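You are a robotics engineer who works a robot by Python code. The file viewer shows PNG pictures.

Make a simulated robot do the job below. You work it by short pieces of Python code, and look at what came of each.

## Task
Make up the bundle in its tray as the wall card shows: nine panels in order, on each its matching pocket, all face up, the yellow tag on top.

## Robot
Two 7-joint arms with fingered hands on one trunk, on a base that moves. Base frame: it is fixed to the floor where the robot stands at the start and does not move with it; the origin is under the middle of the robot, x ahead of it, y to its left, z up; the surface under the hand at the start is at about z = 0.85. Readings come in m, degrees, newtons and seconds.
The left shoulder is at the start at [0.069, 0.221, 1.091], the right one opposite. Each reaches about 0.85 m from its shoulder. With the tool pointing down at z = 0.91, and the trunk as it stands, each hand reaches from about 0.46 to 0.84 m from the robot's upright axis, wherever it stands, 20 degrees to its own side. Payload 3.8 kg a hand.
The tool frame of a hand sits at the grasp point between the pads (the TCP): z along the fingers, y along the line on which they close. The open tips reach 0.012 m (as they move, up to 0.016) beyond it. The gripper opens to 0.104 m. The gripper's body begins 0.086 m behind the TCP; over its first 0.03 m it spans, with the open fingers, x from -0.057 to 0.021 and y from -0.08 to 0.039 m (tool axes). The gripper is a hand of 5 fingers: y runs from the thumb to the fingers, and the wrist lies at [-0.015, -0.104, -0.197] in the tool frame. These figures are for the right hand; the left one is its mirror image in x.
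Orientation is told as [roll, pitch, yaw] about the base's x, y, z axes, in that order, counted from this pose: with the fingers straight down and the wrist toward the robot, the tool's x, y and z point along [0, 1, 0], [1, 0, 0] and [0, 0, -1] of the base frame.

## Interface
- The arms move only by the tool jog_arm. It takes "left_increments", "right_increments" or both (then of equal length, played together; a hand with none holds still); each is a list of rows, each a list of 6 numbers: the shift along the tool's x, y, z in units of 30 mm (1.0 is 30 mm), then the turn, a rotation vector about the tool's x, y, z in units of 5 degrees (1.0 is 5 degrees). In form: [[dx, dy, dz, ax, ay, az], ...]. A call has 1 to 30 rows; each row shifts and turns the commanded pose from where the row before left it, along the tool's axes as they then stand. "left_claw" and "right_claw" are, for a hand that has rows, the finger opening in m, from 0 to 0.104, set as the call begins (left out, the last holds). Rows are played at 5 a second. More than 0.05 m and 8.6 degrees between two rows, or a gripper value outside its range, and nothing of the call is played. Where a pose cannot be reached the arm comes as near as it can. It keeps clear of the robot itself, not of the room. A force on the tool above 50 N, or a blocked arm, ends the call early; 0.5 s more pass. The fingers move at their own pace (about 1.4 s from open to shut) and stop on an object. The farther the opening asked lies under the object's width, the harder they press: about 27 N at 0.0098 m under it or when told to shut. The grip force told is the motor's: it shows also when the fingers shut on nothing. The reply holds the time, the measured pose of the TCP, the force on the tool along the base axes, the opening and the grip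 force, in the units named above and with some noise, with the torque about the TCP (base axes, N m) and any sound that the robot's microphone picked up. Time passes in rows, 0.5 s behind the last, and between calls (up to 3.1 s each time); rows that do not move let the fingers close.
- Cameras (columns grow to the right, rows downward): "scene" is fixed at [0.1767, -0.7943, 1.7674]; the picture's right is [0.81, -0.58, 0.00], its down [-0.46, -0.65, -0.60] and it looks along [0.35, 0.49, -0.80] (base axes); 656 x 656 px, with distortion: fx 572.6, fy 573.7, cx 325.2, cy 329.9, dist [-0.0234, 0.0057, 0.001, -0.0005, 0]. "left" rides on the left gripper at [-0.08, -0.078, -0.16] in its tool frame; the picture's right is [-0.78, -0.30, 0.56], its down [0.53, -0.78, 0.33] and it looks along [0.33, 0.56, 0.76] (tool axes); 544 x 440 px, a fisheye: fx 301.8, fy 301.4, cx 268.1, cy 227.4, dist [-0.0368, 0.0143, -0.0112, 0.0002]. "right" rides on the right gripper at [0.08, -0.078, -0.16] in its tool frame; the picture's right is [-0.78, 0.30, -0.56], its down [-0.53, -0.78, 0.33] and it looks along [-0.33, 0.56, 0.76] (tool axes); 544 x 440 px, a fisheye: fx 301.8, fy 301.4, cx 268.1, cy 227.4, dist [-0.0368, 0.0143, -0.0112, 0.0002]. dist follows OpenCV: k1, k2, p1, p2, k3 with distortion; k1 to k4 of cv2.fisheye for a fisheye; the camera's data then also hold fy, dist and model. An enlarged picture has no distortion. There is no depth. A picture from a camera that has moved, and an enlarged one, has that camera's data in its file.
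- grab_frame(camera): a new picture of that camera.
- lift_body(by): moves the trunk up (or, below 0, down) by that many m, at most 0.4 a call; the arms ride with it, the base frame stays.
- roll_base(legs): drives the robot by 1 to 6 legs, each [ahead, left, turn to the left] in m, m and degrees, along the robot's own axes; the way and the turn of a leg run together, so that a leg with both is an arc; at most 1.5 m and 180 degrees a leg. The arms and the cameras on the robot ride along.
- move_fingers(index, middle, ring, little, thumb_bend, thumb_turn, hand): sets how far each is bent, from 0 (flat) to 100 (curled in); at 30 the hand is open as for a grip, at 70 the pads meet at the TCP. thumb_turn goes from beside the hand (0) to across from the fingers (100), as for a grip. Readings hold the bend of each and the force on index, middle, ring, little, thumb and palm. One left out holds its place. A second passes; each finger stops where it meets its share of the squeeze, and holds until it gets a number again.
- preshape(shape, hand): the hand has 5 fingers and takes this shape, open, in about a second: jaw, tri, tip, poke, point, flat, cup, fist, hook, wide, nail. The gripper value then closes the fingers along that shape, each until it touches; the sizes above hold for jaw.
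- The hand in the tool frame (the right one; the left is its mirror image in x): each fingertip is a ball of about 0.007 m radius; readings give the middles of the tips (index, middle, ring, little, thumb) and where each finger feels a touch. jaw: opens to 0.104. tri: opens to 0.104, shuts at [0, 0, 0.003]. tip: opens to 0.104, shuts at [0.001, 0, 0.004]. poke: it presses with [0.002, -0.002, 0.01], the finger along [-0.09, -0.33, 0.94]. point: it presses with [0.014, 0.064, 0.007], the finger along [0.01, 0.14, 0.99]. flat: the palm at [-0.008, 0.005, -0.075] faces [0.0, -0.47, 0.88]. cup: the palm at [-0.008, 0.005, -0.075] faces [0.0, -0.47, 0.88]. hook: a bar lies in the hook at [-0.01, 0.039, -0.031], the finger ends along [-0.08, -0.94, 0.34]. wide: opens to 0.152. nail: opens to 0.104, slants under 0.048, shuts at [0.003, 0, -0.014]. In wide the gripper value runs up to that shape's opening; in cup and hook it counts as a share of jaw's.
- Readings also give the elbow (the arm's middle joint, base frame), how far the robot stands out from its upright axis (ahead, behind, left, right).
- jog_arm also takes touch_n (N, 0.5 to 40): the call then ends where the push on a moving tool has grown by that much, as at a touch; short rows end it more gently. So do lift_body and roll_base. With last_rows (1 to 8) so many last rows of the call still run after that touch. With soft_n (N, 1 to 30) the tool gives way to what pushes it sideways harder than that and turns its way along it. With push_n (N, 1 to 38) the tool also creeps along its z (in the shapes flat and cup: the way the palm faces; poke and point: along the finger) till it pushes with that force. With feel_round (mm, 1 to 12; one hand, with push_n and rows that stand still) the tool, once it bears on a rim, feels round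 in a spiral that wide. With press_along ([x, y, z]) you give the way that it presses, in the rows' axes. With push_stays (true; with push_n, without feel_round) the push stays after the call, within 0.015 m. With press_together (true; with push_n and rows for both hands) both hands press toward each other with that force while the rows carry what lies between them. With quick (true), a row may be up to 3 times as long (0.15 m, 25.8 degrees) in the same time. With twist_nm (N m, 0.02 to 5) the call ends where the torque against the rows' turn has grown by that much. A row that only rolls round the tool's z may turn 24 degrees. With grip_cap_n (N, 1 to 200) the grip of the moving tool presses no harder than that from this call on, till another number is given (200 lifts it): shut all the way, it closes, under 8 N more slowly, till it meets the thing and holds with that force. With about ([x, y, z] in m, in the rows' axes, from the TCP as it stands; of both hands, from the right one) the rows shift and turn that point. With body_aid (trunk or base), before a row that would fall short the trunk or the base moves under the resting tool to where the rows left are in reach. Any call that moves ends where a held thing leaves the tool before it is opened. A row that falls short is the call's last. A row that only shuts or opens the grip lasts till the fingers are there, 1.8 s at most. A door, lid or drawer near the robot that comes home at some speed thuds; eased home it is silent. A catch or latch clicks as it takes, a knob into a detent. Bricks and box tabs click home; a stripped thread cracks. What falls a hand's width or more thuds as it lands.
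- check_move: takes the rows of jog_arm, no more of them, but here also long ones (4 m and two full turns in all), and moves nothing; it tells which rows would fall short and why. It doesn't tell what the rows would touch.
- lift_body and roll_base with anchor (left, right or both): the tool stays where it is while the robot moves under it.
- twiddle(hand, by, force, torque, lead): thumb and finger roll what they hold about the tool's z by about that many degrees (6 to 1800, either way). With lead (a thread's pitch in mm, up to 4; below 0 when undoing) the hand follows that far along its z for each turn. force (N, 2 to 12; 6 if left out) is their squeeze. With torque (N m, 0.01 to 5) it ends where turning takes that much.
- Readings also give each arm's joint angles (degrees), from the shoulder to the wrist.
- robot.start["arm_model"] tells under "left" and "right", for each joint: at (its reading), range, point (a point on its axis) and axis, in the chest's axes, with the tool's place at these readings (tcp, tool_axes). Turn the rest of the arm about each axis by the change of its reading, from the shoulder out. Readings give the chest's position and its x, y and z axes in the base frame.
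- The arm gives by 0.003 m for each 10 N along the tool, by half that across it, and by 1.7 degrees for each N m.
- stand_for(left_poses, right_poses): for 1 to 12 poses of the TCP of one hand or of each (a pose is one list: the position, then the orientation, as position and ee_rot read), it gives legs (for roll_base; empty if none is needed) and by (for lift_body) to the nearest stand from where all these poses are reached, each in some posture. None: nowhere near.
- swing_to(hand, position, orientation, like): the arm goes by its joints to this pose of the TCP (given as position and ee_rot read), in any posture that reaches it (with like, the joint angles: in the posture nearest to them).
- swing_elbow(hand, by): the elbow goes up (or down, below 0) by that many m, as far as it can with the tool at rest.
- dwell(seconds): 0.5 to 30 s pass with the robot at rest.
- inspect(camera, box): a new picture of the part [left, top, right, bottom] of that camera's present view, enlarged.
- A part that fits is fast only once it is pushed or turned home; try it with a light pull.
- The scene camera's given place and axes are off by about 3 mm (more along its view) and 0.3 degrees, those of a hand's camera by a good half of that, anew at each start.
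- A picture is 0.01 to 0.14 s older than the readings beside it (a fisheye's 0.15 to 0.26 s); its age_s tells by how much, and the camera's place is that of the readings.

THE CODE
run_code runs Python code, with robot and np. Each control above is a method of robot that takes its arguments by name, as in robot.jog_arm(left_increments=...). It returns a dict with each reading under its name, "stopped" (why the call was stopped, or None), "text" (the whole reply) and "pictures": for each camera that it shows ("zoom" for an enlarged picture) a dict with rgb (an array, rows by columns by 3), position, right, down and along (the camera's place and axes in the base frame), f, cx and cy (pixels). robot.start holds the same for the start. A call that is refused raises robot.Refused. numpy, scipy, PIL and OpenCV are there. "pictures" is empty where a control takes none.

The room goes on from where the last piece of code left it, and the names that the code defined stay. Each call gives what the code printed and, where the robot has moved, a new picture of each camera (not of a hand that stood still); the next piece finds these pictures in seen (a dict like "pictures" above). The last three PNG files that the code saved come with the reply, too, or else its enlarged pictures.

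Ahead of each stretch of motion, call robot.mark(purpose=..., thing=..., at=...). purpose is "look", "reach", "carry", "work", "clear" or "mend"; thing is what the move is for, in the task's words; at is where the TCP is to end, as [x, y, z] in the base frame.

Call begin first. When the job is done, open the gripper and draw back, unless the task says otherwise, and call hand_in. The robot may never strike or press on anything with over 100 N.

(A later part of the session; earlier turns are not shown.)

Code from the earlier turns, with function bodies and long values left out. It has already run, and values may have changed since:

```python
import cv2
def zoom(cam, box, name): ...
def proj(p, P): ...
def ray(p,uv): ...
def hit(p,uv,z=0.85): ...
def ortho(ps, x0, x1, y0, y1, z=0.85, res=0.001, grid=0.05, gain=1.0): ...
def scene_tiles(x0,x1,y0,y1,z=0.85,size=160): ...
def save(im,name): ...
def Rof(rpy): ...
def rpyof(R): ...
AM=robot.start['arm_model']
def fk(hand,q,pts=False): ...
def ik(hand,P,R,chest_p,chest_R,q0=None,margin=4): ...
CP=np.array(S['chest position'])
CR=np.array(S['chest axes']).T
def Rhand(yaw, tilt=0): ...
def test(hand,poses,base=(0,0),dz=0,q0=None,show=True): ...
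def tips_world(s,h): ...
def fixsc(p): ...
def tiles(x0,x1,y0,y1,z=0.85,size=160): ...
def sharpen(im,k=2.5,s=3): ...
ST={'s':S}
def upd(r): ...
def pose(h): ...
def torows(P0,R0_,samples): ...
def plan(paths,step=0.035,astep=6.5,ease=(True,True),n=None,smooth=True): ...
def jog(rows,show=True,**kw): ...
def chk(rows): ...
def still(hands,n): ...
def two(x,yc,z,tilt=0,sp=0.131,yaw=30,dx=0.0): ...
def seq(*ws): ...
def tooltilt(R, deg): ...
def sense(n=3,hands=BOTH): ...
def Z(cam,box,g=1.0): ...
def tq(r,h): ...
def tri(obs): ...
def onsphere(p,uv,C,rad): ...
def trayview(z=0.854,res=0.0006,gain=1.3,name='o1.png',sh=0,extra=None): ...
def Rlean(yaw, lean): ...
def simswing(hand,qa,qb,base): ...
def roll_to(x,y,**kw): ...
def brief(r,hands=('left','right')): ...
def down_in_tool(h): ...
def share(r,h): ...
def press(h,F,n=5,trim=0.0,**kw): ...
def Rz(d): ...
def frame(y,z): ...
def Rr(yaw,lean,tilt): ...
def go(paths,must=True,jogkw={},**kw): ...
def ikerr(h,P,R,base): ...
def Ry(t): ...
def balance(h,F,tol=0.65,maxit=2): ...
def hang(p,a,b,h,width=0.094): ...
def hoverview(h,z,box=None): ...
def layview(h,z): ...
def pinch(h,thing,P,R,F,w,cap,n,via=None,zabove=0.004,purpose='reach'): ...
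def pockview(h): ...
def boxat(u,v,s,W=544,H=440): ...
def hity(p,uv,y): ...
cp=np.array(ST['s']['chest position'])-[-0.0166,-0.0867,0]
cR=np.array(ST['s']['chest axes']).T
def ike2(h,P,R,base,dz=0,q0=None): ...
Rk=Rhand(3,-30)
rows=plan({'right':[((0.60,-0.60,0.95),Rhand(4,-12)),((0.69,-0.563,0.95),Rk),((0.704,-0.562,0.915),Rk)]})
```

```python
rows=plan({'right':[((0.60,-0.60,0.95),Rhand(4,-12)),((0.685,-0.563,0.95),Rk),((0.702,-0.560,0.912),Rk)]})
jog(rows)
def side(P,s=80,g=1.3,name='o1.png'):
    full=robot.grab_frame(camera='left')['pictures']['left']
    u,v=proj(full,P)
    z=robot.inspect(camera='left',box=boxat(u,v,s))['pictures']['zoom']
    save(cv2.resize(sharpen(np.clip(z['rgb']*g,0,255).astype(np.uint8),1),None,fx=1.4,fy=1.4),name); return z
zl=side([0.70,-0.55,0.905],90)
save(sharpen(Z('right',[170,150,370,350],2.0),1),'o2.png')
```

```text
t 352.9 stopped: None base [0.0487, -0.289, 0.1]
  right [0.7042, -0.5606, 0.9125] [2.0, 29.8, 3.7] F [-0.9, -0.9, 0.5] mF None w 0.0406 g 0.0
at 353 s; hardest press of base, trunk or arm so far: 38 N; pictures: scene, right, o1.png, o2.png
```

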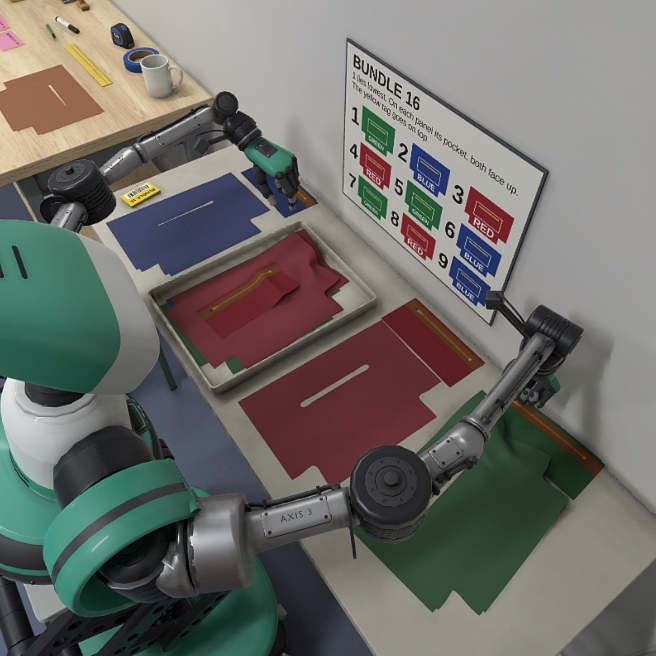

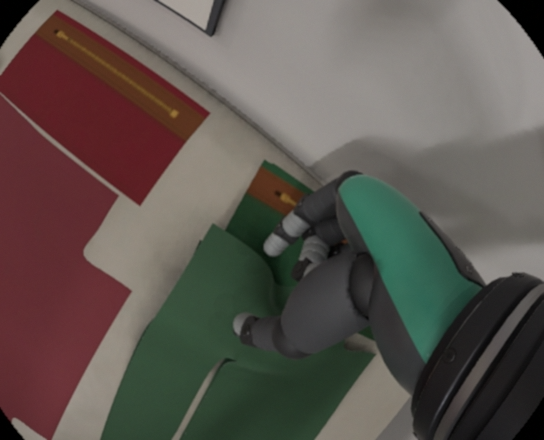

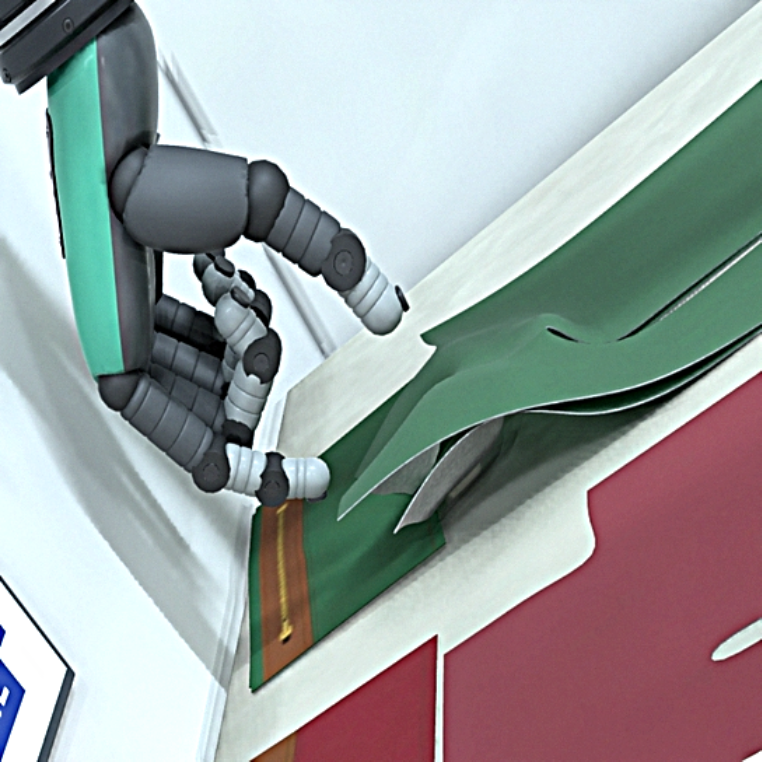

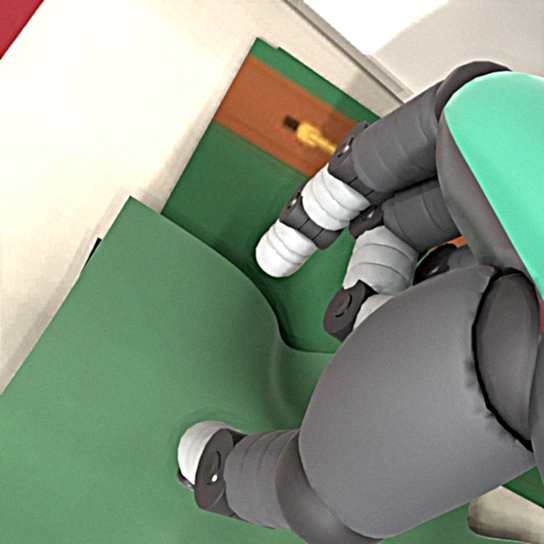

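```python
go({'right':[((0.701,-0.561,0.893),Rk),((0.692,-0.562,0.886),Rk),((0.676,-0.563,0.888),Rk)]},step=0.010)
zl=side([0.69,-0.55,0.895],70)
save(sharpen(Z('right',[170,150,370,350],2.0),1),'o2.png')
```

```text
t 354.7 stopped: None base [0.0487, -0.289, 0.1]
  right [0.6757, -0.5644, 0.8895] [1.5, 30.1, 3.5] F [-0.5, 0.9, 0.2] mF None w 0.0407 g 0.0
at 355 s; hardest press of base, trunk or arm so far: 38 N; pictures: scene, right, o1.png, o2.png
```

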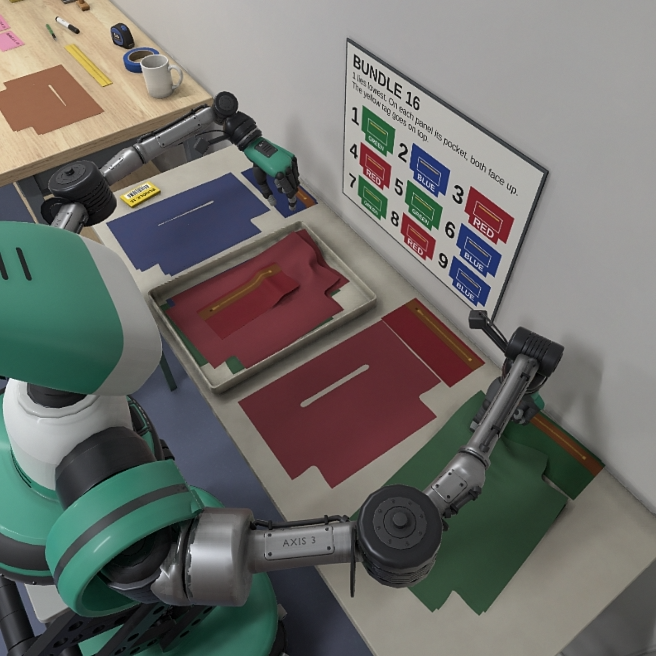

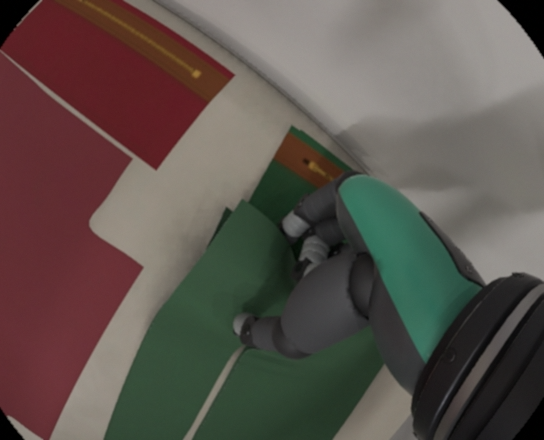

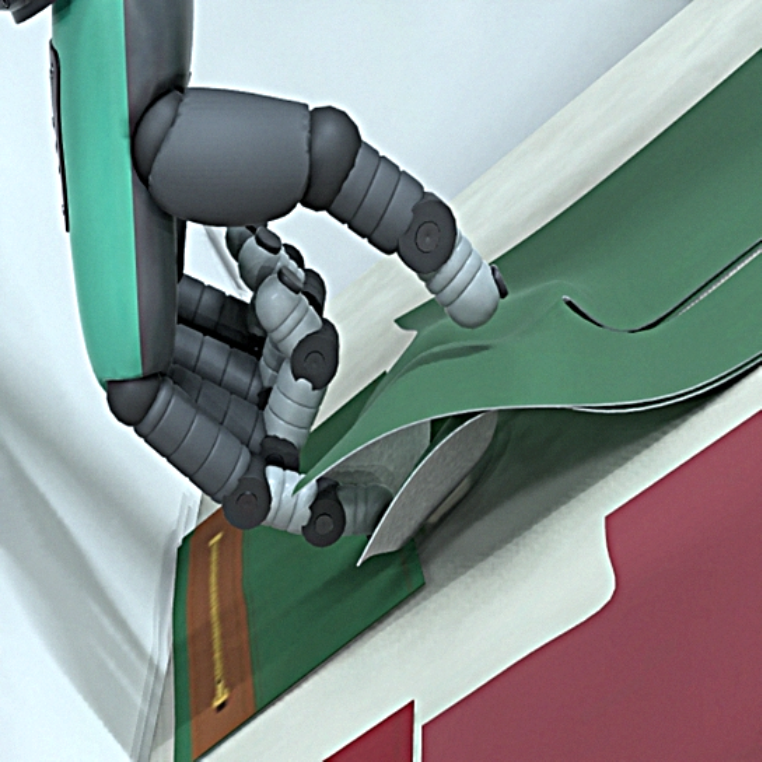

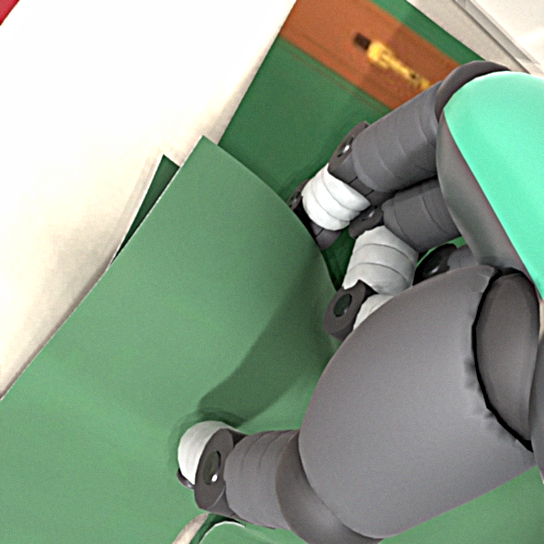

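```python
go({'right':[((0.673,-0.570,0.905),Rk),((0.663,-0.578,0.928),Rk)]},step=0.012)
zl=side([0.68,-0.56,0.91],70)
save(sharpen(Z('right',[170,150,370,350],2.0),1),'o2.png')
```

```text
t 356.2 stopped: None base [0.0487, -0.289, 0.1]
  right [0.6625, -0.5791, 0.9255] [2.1, 29.9, 3.1] F [0.3, 0.2, -0.3] mF None w 0.0407 g 0.0
at 356 s; hardest press of base, trunk or arm so far: 38 N; pictures: scene, right, o1.png, o2.png
```

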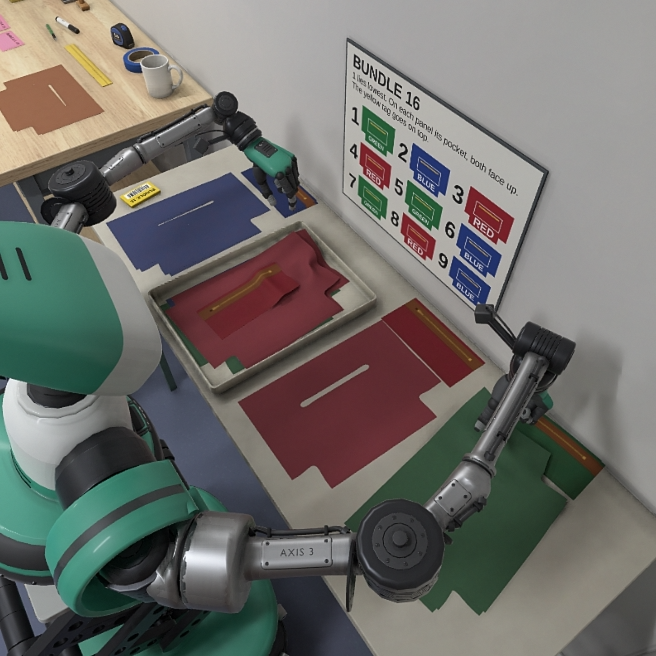

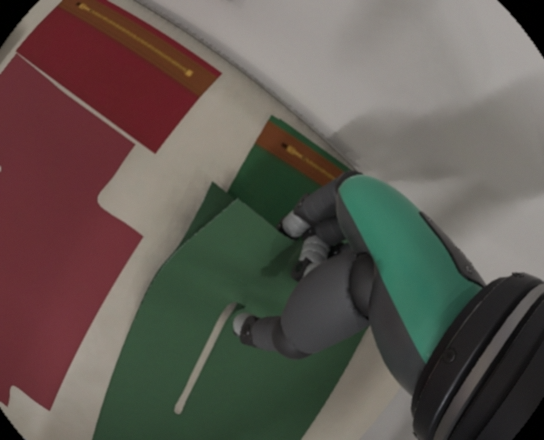

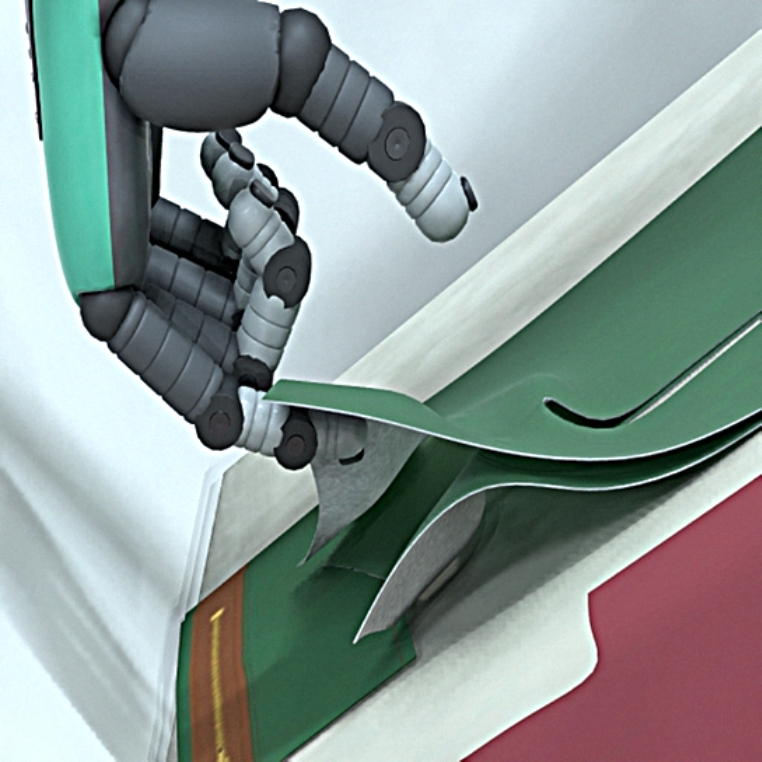

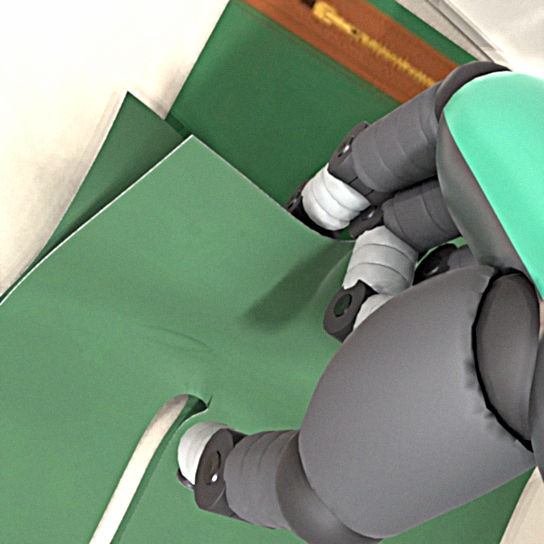

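```python
robot.mark(purpose='work',thing='green panel 5',at=[0.674,-0.578,0.922])
rows=plan({'right':[((0.674,-0.578,0.923),Rk)]},n=6)
rows['right']+= [[0.]*6]*3
jog(rows,right_claw=0.0,grip_cap_n=7)
zl=side([0.68,-0.56,0.91],70)
save(sharpen(Z('right',[170,150,370,350],2.0),1),'o2.png'); print(ST['s']['right_fingertips'],ST['s']['right_finger forces'])
```

```text
t 358.5 stopped: None base [0.0487, -0.289, 0.1]
  right [0.6748, -0.5763, 0.9251] [1.2, 30.0, 3.3] F [0.9, -0.4, -0.1] mF [0.03, 0.17, -0.01] w 0.0 g 7.4
[[0.0023, 0.0036, 0.0037], [-0.0087, -0.0043, -0.0504], [-0.0246, -0.0056, -0.0582], [-0.0369, -0.0076, -0.0639], [0.0001, -0.0101, 0.0044]] [0.0, 0.0, 0.0, 0.1, 0.0, 0.0]
at 359 s; hardest press of base, trunk or arm so far: 38 N; pictures: scene, right, o1.png, o2.png
```

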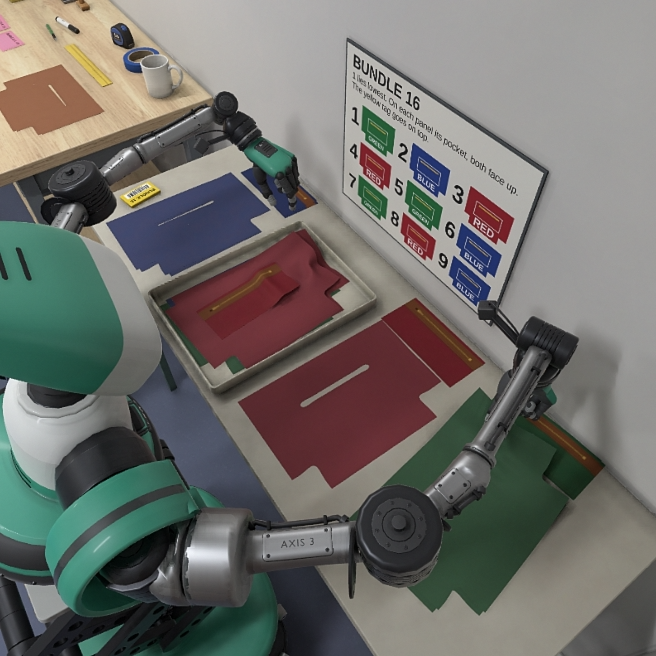

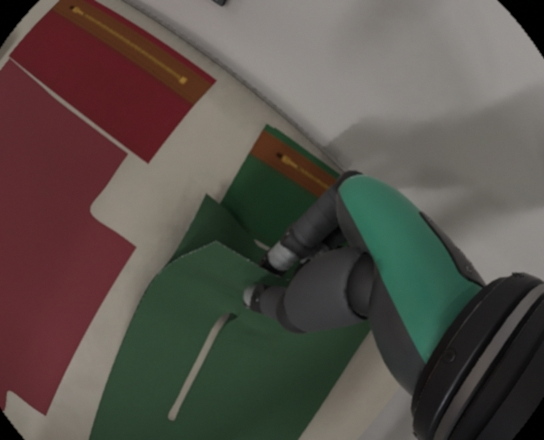

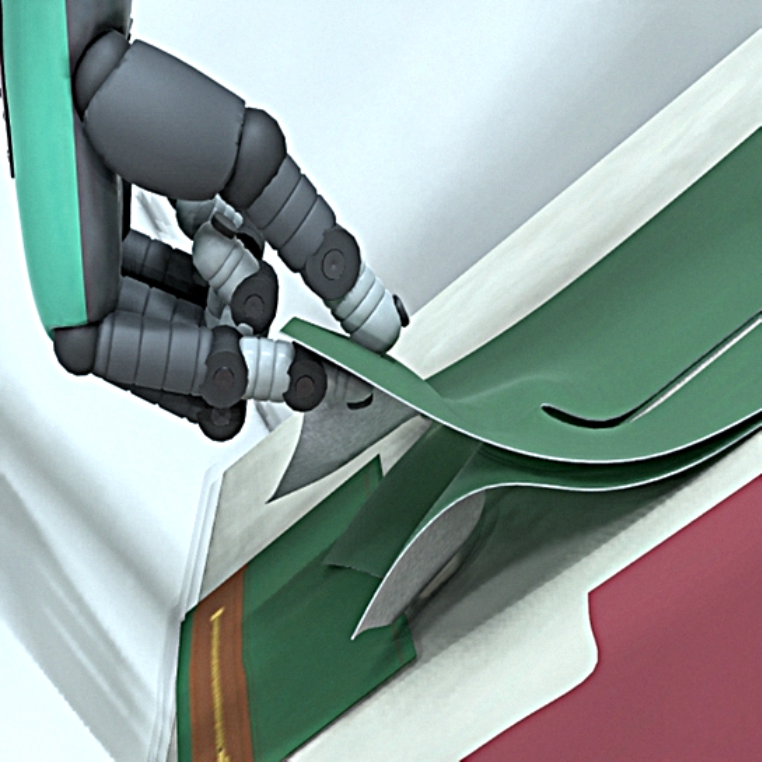

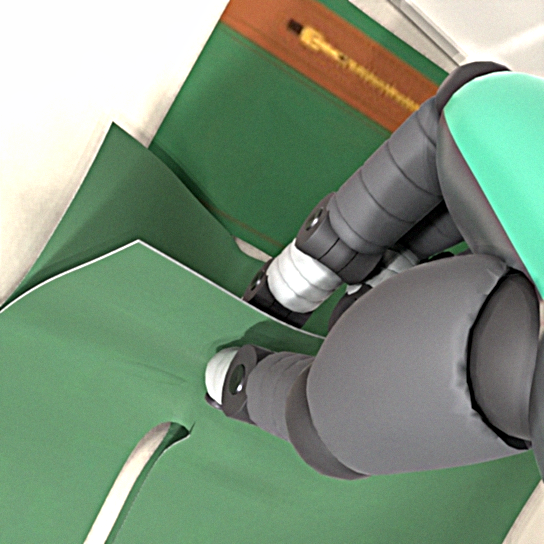

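```python
robot.mark(purpose='carry',thing='green panel 5',at=[0.665,-0.015,0.90])
wp=[((0.665,-0.582,0.975),Rhand(8,-24)),((0.615,-0.605,1.07),Rhand(16,-14)),((0.54,-0.645,1.16),Rhand(22,-6)),((0.49,-0.665,1.235),Rhand(24,0))]
rows=plan({'right':wp},step=0.032); print(chk(rows)[:300])
wp2=wp+[((0.45,-0.45,1.25),Rhand(24,0)),((0.40,-0.25,1.25),Rhand(24,0)),((0.355,-0.15,1.22),Rhand(24,-5))]
print(chk(plan({'right':wp2},step=0.048))[:400])
go({'right':wp},step=0.032)
print(ST['s']['right_elbow'])
```

```text
every row is in reach
right fingertips at the last pose, as now bent (base frame): [[0.49, -0.664, 1.23], [0.488, -0.677, 1.287], [0.492, -0.693, 1.294], [0.497, -0.703, 1.299], [0.478, -0.672, 1.23]]
every row is in reach
right fingertips at the last pose, as now bent (base frame): [[0.353, -0.15, 1.216], [0.356, -0.163, 1.273], [0.361, -0.179, 1.281], [0.365, -0.189, 1.285], [0.341, -0.157, 1.217]]
t 362.1 stopped: None base [0.0487, -0.289, 0.1]
  right [0.4882, -0.6666, 1.2349] [0.3, 0.0, 24.2] F [-0.9, 0.1, -1.5] mF None w 0.0 g 7.1
[0.2124, -0.7759, 1.1673]
at 362 s; hardest press of base, trunk or arm so far: 38 N; pictures: scene, right
```

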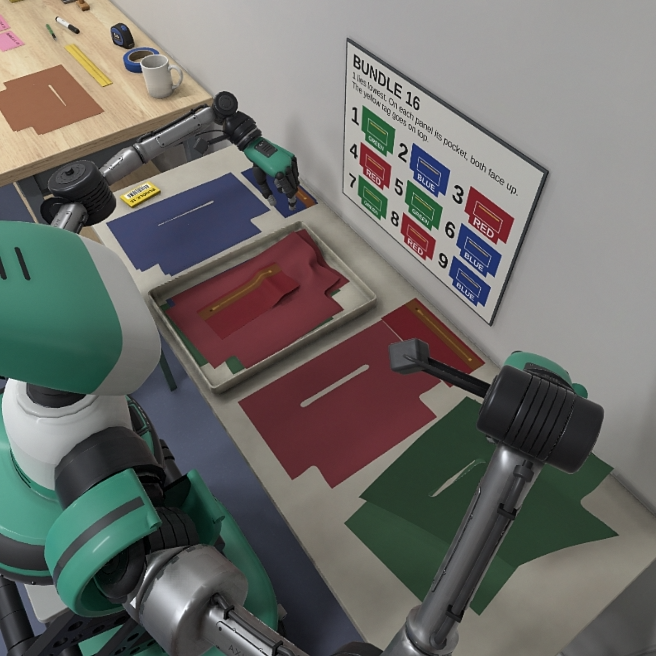

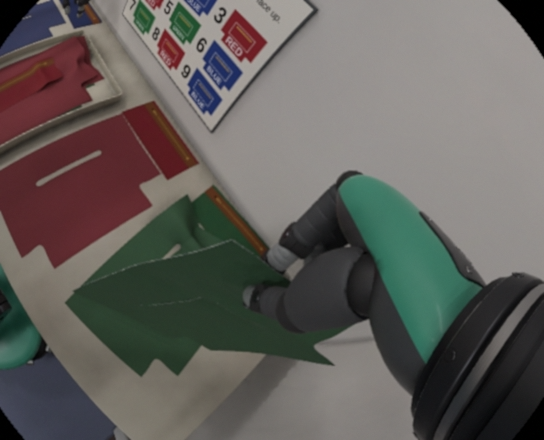

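```python
Rl=tooltilt(Rhand(-88),-14)
go({'right':[((0.45,-0.45,1.25),Rhand(24,0)),((0.41,-0.27,1.25),Rhand(24,0)),((0.375,-0.15,1.245),Rhand(24,-3))],
    'left':[((0.62,0.11,0.97),tooltilt(Rhand(-75),-14)),((0.56,0.17,0.97),tooltilt(Rhand(-82),-14)),((0.52,0.20,0.97),Rl)]},step=0.036)
robot.dwell(seconds=0.5)
zl=side([0.375,-0.15,0.95],220,g=1.5)
zr=robot.inspect(camera='right',box=[60,160,340,440])['pictures']['zoom']; save(sharpen(np.clip(zr['rgb']*2,0,255).astype(np.uint8),1),'o2.png')
zs=fixsc(robot.inspect(camera='scene',box=[120,200,330,410])['pictures']['zoom']); save(sharpen(np.clip(zs['rgb']*1.8,0,255).astype(np.uint8),1),'o3.png')
```

```text
t 367.6 stopped: None base [0.0487, -0.289, 0.1]
  right [0.3744, -0.1522, 1.2412] [0.9, 2.4, 24.2] F [0.5, -0.8, -0.4] mF None w 0.0 g 6.9
  left [0.5186, 0.1966, 0.9691] [-0.1, -14.0, -87.8] F [1.4, -0.3, -0.4] mF None w 0.0392 g 0.0
at 369 s; hardest press of base, trunk or arm so far: 38 N; pictures: scene, right, left, o1.png, o2.png, o3.png
```

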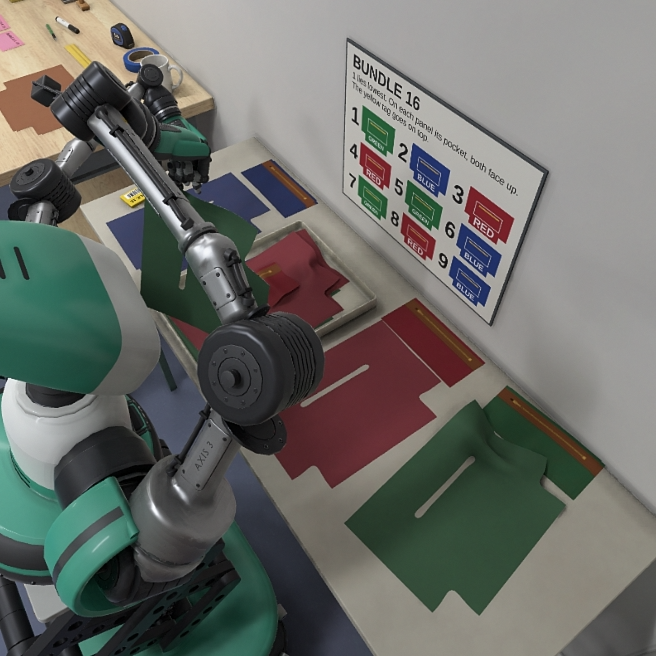

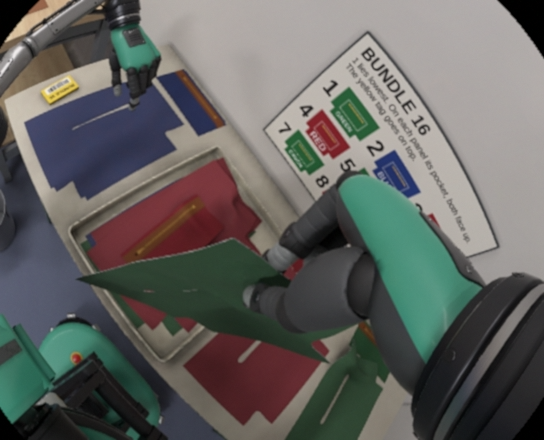

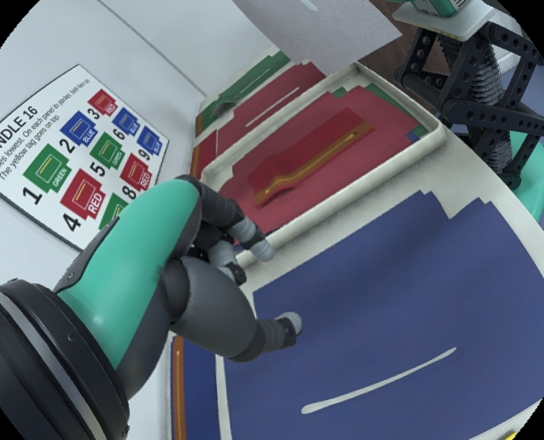

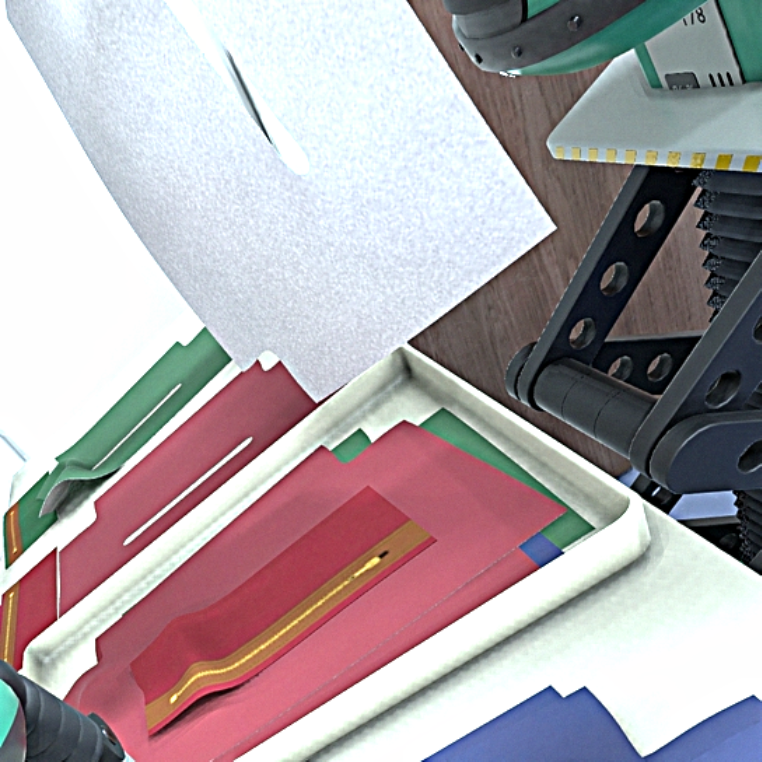

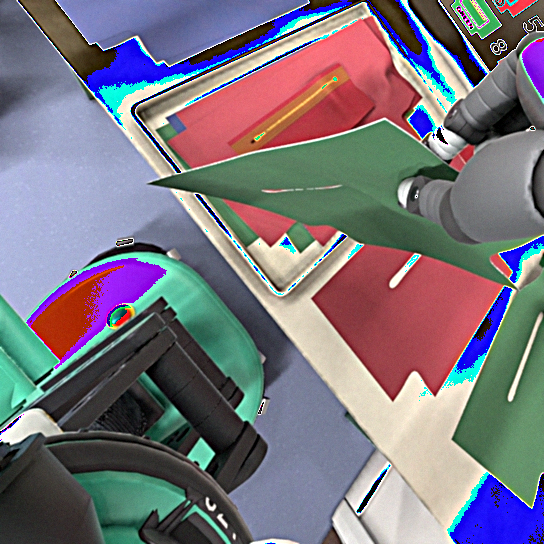

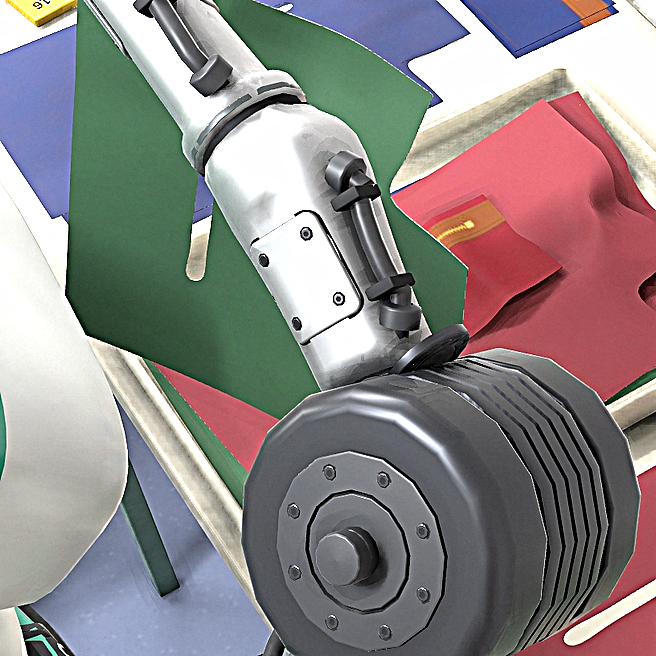

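```python
NL,e=tri([(zl,np.array((557,228))/1.4),(zr,(148,184))]); print('near-left',np.round(NL,3),e)
C=pose('right')[0]+[-0.003,0,-0.004]; print('dist to pinch',np.linalg.norm(NL-C))
def along(p,uv,C,L):
    D=ray(p,uv); o=p['position']-C; b=o@D; d=b*b-(o@o-L*L)
    return [p['position']+(-b+s*np.sqrt(max(d,0)))*D for s in (-1,1)]
for nm,uv,L in [('near-right',(317,402),0.183),('shoulder',(246,371),np.hypot(0.235,0.055))]:
    for X in along(zl,np.array(uv)/1.4,NL,L): print(nm,np.round(X,3),'to pinch %.3f'%np.linalg.norm(X-C))
print('slot end',np.round(tri([(zl,np.array((303,173))/1.4),(zr,(263,190))])[0],3))
```

```text
near-left [ 0.292 -0.041  0.951] 0.001207755407513497
dist to pinch 0.3173076844985722
near-right [0.418 0.078 1.009] to pinch 0.328
near-right [ 0.395 -0.184  0.9  ] to pinch 0.340
shoulder [0.432 0.13  1.048] to pinch 0.345
shoulder [ 0.422 -0.244  0.928] to pinch 0.327
slot end [ 0.357 -0.112  1.022]
at 369 s; hardest press of base, trunk or arm so far: 38 N; pictures: none, as the robot has not moved
```

```python
a16=np.radians(16); dv=np.array([np.cos(a16),np.sin(a16),0]); nv=np.array([-np.sin(a16),np.cos(a16),0])
C0=np.array([0.340,-0.156,0.858])
def W(s,h): return C0+s*dv+0.038*nv+[0,0,h]
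wp=[(W(0.012,0.365),Rhand(10,-3)),(W(0.002,0.348),Rhand(6,-3))]
print(chk(plan({'right':wp+[(W(0.012,0.338),Rhand(6,-3)),(W(0.075,0.315),Rhand(6,0)),(W(0.18,0.245),Rhand(6,0)),(W(0.298,0.108),Rhand(6,0)),(W(0.34,0.04),Rhand(6,-5))]},step=0.045))[:300])
go({'right':wp},step=0.015,astep=4)
zl=side([0.36,-0.13,0.90],130,g=1.3)
zr=robot.inspect(camera='right',box=[60,160,340,440])['pictures']['zoom']; save(sharpen(np.clip(zr['rgb']*2.0,0,255).astype(np.uint8),1),'o2.png')
```

```text
right hand would fall short: row 13, 14, 15, 16 (row 13: joint 2 at its end (1 is at the shoulder); short by 0.014 m and 0.0 degrees; no clear posture reaches the last pose from here; it does with the base 0.1 m ahead and 0.0 to the left; it does with the tool turned by [23.0, -19.0, -2.0] degrees a
t 374.3 stopped: None base [0.0487, -0.289, 0.1]
  right [0.3312, -0.1173, 1.2068] [0.4, 3.1, 5.9] F [-0.5, 0.1, -0.2] mF None w 0.0 g 6.7
at 375 s; hardest press of base, trunk or arm so far: 38 N; pictures: scene, right, o1.png, o2.png
```

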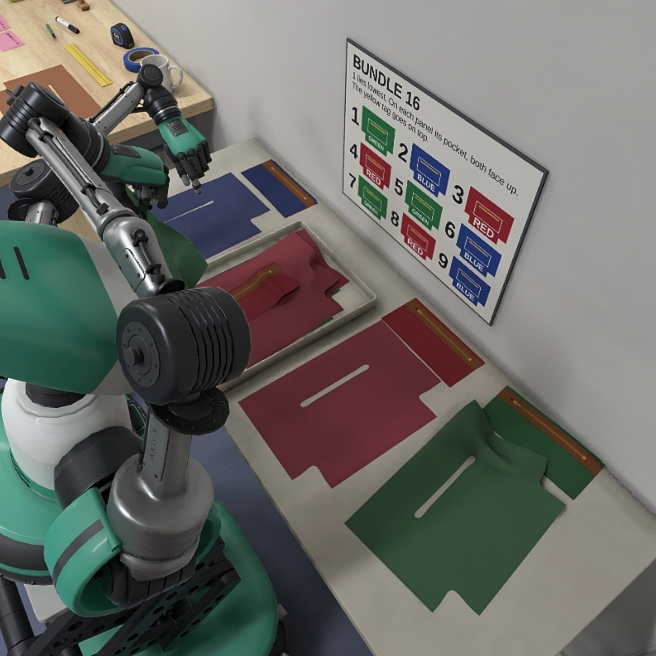

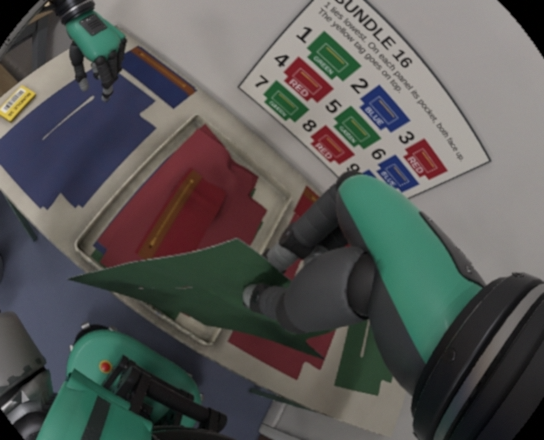

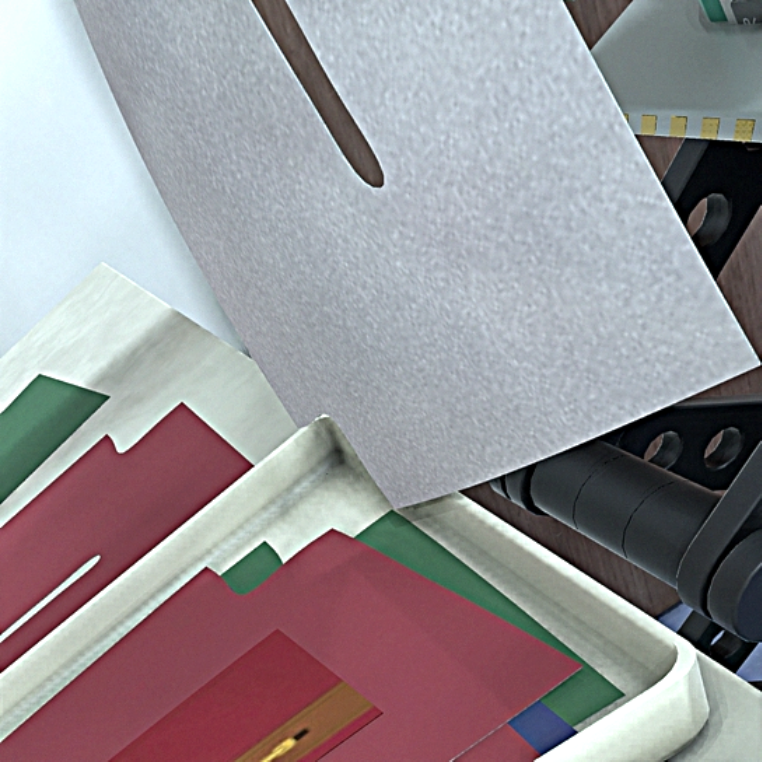

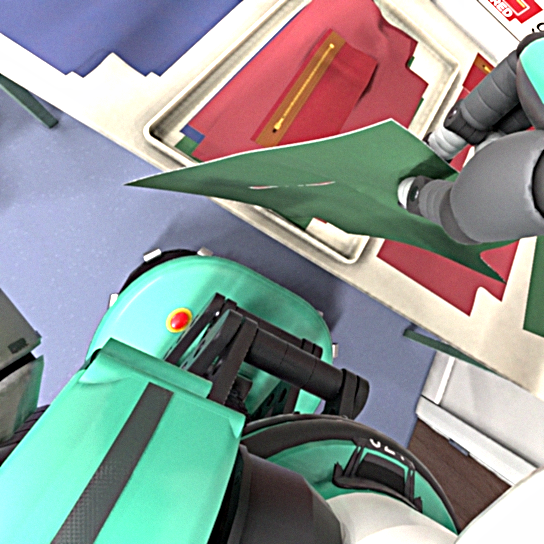

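```python
print('NR',*[np.round(v,4) for v in tri([(zl,np.array((397,507))/1.4),(zr,(307,231))])])
print('NL',*[np.round(v,4) for v in tri([(zl,np.array((760,364))/1.4),(zr,(126,184))])])
for yaw,tl in [(16,0),(20,0),(16,8),(24,0),(24,-8),(20,8)]:
    w=[(W(0.012,0.338),Rhand(6,-3)),(W(0.075,0.315),Rhand(8,0)),(W(0.18,0.245),Rhand(12,0)),(W(0.298,0.108),Rhand(yaw,tl)),(W(0.34,0.035),Rhand(yaw,tl))]
    print(yaw,tl,chk(plan({'right':w},step=0.045))[:120])
```

```text
NR [ 0.333  -0.1585  0.8519] 0.0031
NL [0.2805 0.0242 0.9188] 0.0032
16 0 right hand would fall short: row 11, 12, 13 (row 11: joint 2 at its end (1 is at the shoulder); short by 0.011 m and 0.0
20 0 right hand would fall short: row 12, 13 (row 12: joint 2 at its end (1 is at the shoulder); short by 0.031 m and 0.0 deg
16 8 right hand would fall short: row 12, 13 (row 12: joint 2 at its end (1 is at the shoulder); short by 0.004 m and 0.0 deg
24 0 right hand would fall short: row 12, 13 (row 12: joint 2 at its end (1 is at the shoulder); short by 0.02 m and 0.0 degr
24 -8 right hand would fall short: row 11, 12, 13 (row 11: joint 2 at its end (1 is at the shoulder); short by 0.037 m and 0.0
20 8 right hand would fall short: row 13 (row 13: joint 2 at its end (1 is at the shoulder); short by 0.006 m and 0.0 degrees
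at 376 s; hardest press of base, trunk or arm so far: 38 N; pictures: scene
```

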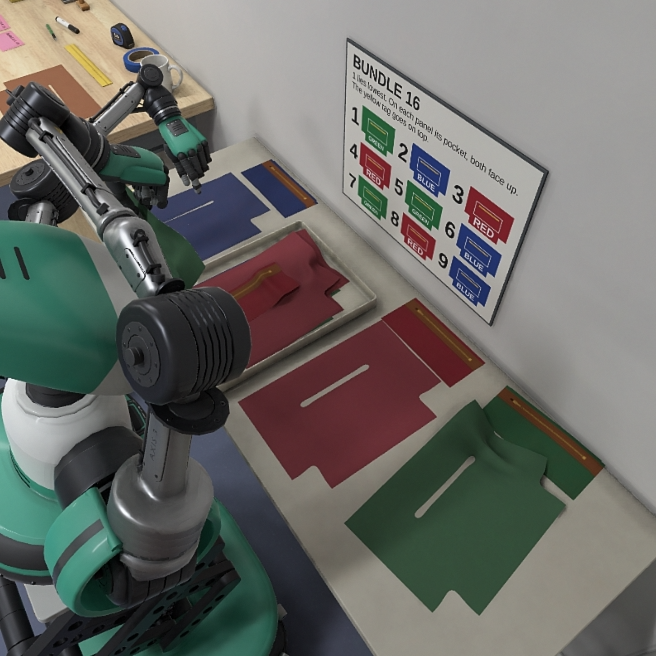

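```python
C0=np.array([0.343,-0.154,0.858])
go({'right':[(W(0.02,0.343),Rhand(6,-3)),(W(0.05,0.333),Rhand(6,-3)),(W(0.09,0.316),Rhand(7,-3)),(W(0.135,0.288),Rhand(8,-4))]},step=0.02)
zl=side([0.38,-0.11,0.90],130,g=1.3)
layview('right',0.86)
zl=side([0.38,-0.11,0.90],130,g=1.3,name='o2.png')
```

```text
t 378.1 stopped: None base [0.0487, -0.289, 0.1]
  right [0.462, -0.0802, 1.1465] [0.5, 3.8, 7.8] F [-0.3, -0.3, 0.1] mF None w 0.0 g 7.1
at 378 s; hardest press of base, trunk or arm so far: 38 N; pictures: scene, right, o1.png, o2.png
```

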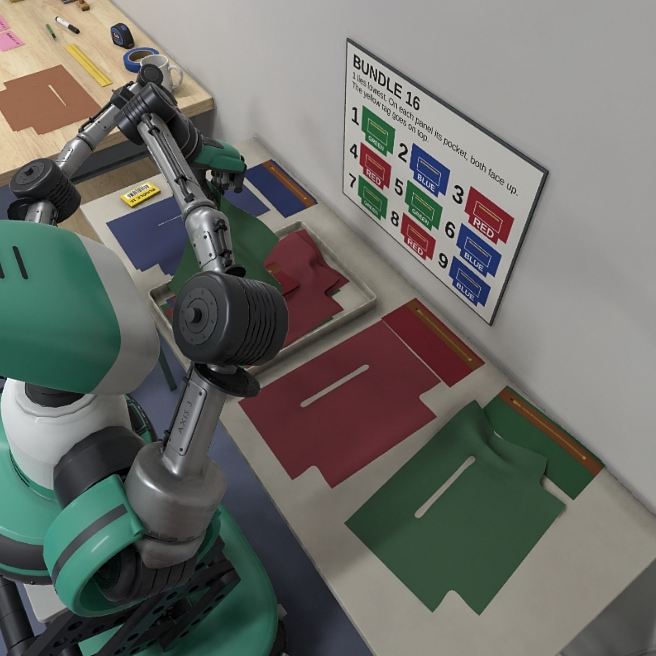

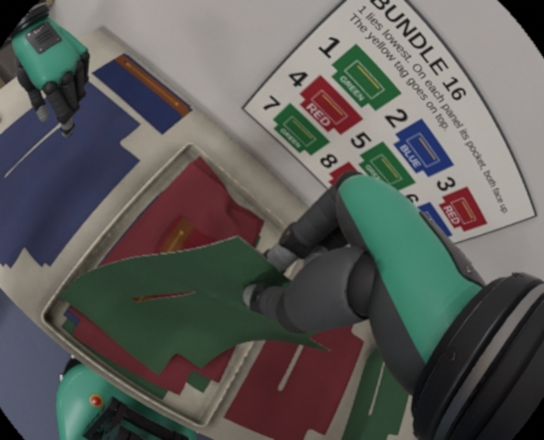

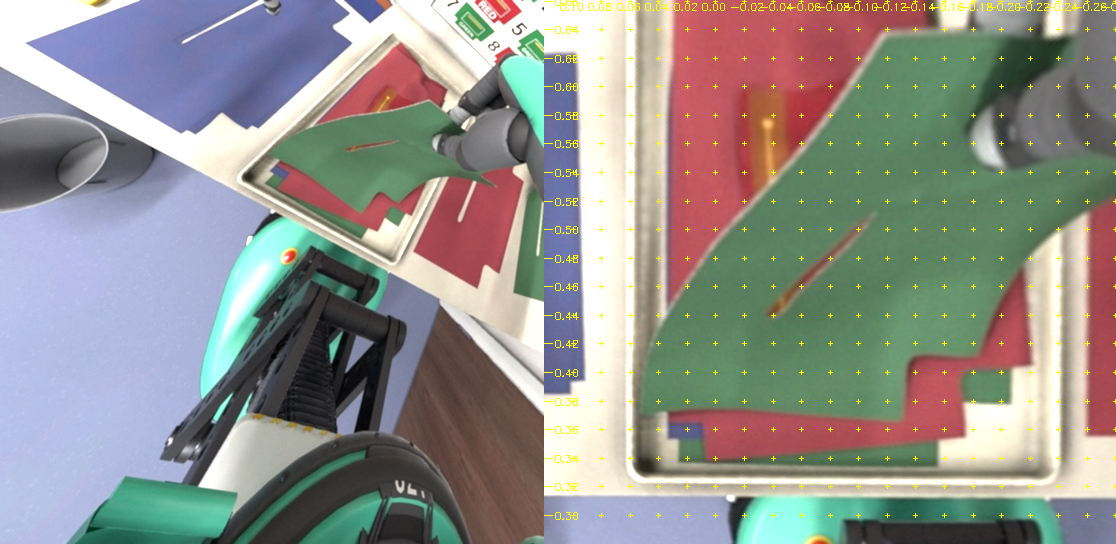

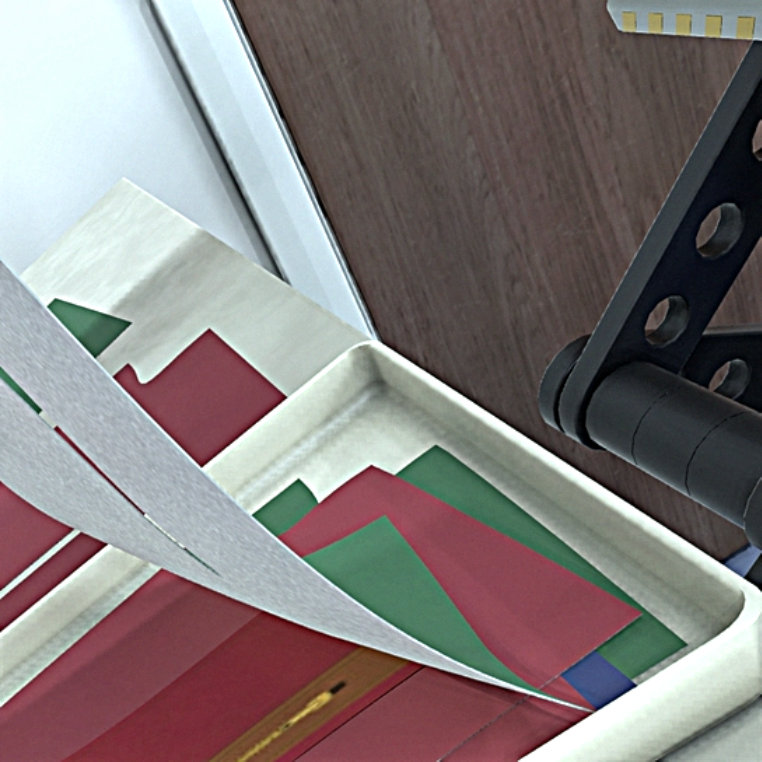

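```python
robot.mark(purpose='mend',thing='green panel 5',at=[0.45,-0.10,1.14])
C0=np.array([0.341,-0.167,0.858])
wp=[(W(0.08,0.325),Rhand(7,-3)),(W(0.03,0.347),Rhand(6,-3)),(W(0.002,0.353),Rhand(6,-3))]
go({'right':wp},step=0.028)
zl=side([0.36,-0.13,0.90],130,g=1.3,name='o2.png')
zr=robot.inspect(camera='right',box=[60,160,340,440])['pictures']['zoom']; save(sharpen(np.clip(zr['rgb']*2.0,0,255).astype(np.uint8),1),'o1.png')
```

```text
t 380.5 stopped: None base [0.0487, -0.289, 0.1]
  right [0.3354, -0.131, 1.2117] [0.4, 3.1, 5.9] F [0.6, 0.7, 0.4] mF None w 0.0 g 7.0
at 381 s; hardest press of base, trunk or arm so far: 38 N; pictures: scene, right, o2.png, o1.png
```

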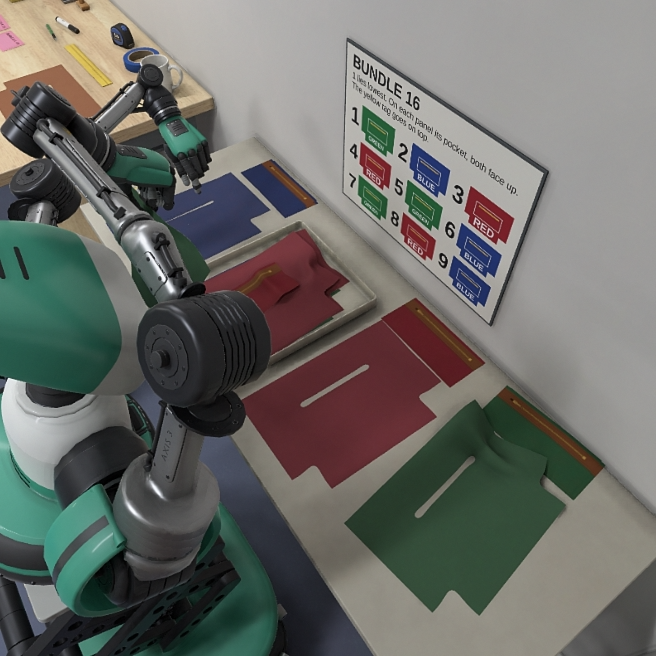

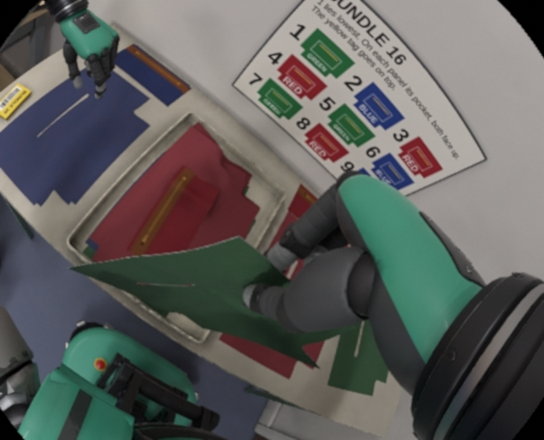

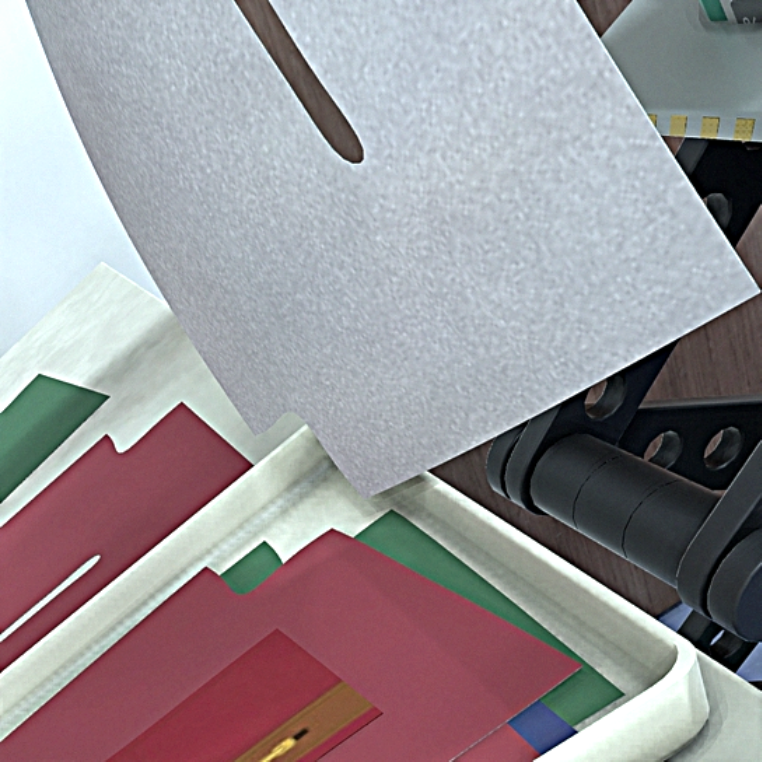

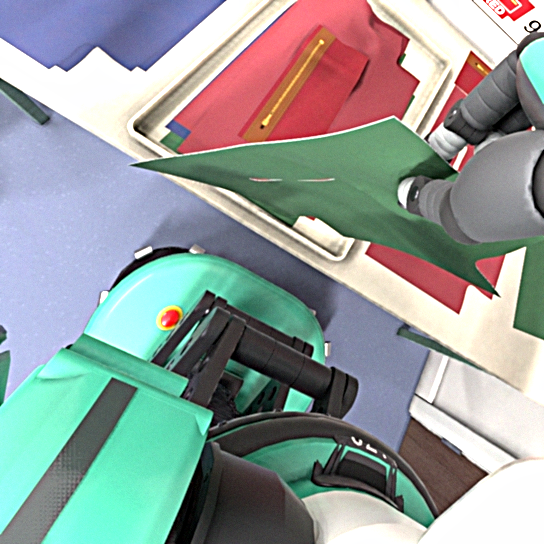

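```python
NR,e=tri([(zl,np.array((370,497))/1.4),(zr,(292,225))]); NL,e2=tri([(zl,np.array((760,291))/1.4),(zr,(129,164))])
print(np.round(NR,3),round(e,4),np.round(NL,3),round(e2,4))
d=NL-NR; print('normal yaw',np.degrees(np.arctan2(-d[0],d[1])),'slope',np.degrees(np.arcsin(d[2]/np.linalg.norm(d))))
P0=pose('right')[0]; print(P0, np.round(NR-P0,3))
```

```text
[ 0.337 -0.153  0.864] 0.0025 [0.288 0.022 0.937] 0.0068
normal yaw 15.435922278278897 slope 21.850169199223743
[ 0.3354 -0.131   1.2117] [ 0.001 -0.022 -0.347]
at 381 s; hardest press of base, trunk or arm so far: 38 N; pictures: none, as the robot has not moved
```

```python
robot.mark(purpose='carry',thing='green panel 5',at=[0.665,-0.015,0.90])
a_=np.radians(20.5); dv=np.array([np.cos(a_),np.sin(a_),0]); S0=np.array([0.333,-0.140,0])
def W(s,z): return S0+s*dv+[0,0,z]
go({'right':[(W(0.003,1.208),Rhand(11,-3)),(W(0.02,1.198),Rhand(13,-3)),(W(0.048,1.183),Rhand(13,-3)),(W(0.08,1.166),Rhand(13,-3)),(W(0.13,1.137),Rhand(14,-4)),(W(0.19,1.097),Rhand(15,-6))]},step=0.02)
layview('right',0.86)
zl=side([0.38,-0.11,0.90],130,g=1.3,name='o2.png')
```

```text
t 384.5 stopped: None base [0.0487, -0.289, 0.1]
  right [0.5069, -0.0714, 1.0954] [1.4, 5.6, 15.1] F [0.1, -0.1, 0.0] mF None w 0.0 g 6.0
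at 385 s; hardest press of base, trunk or arm so far: 38 N; pictures: scene, right, o1.png, o2.png
```

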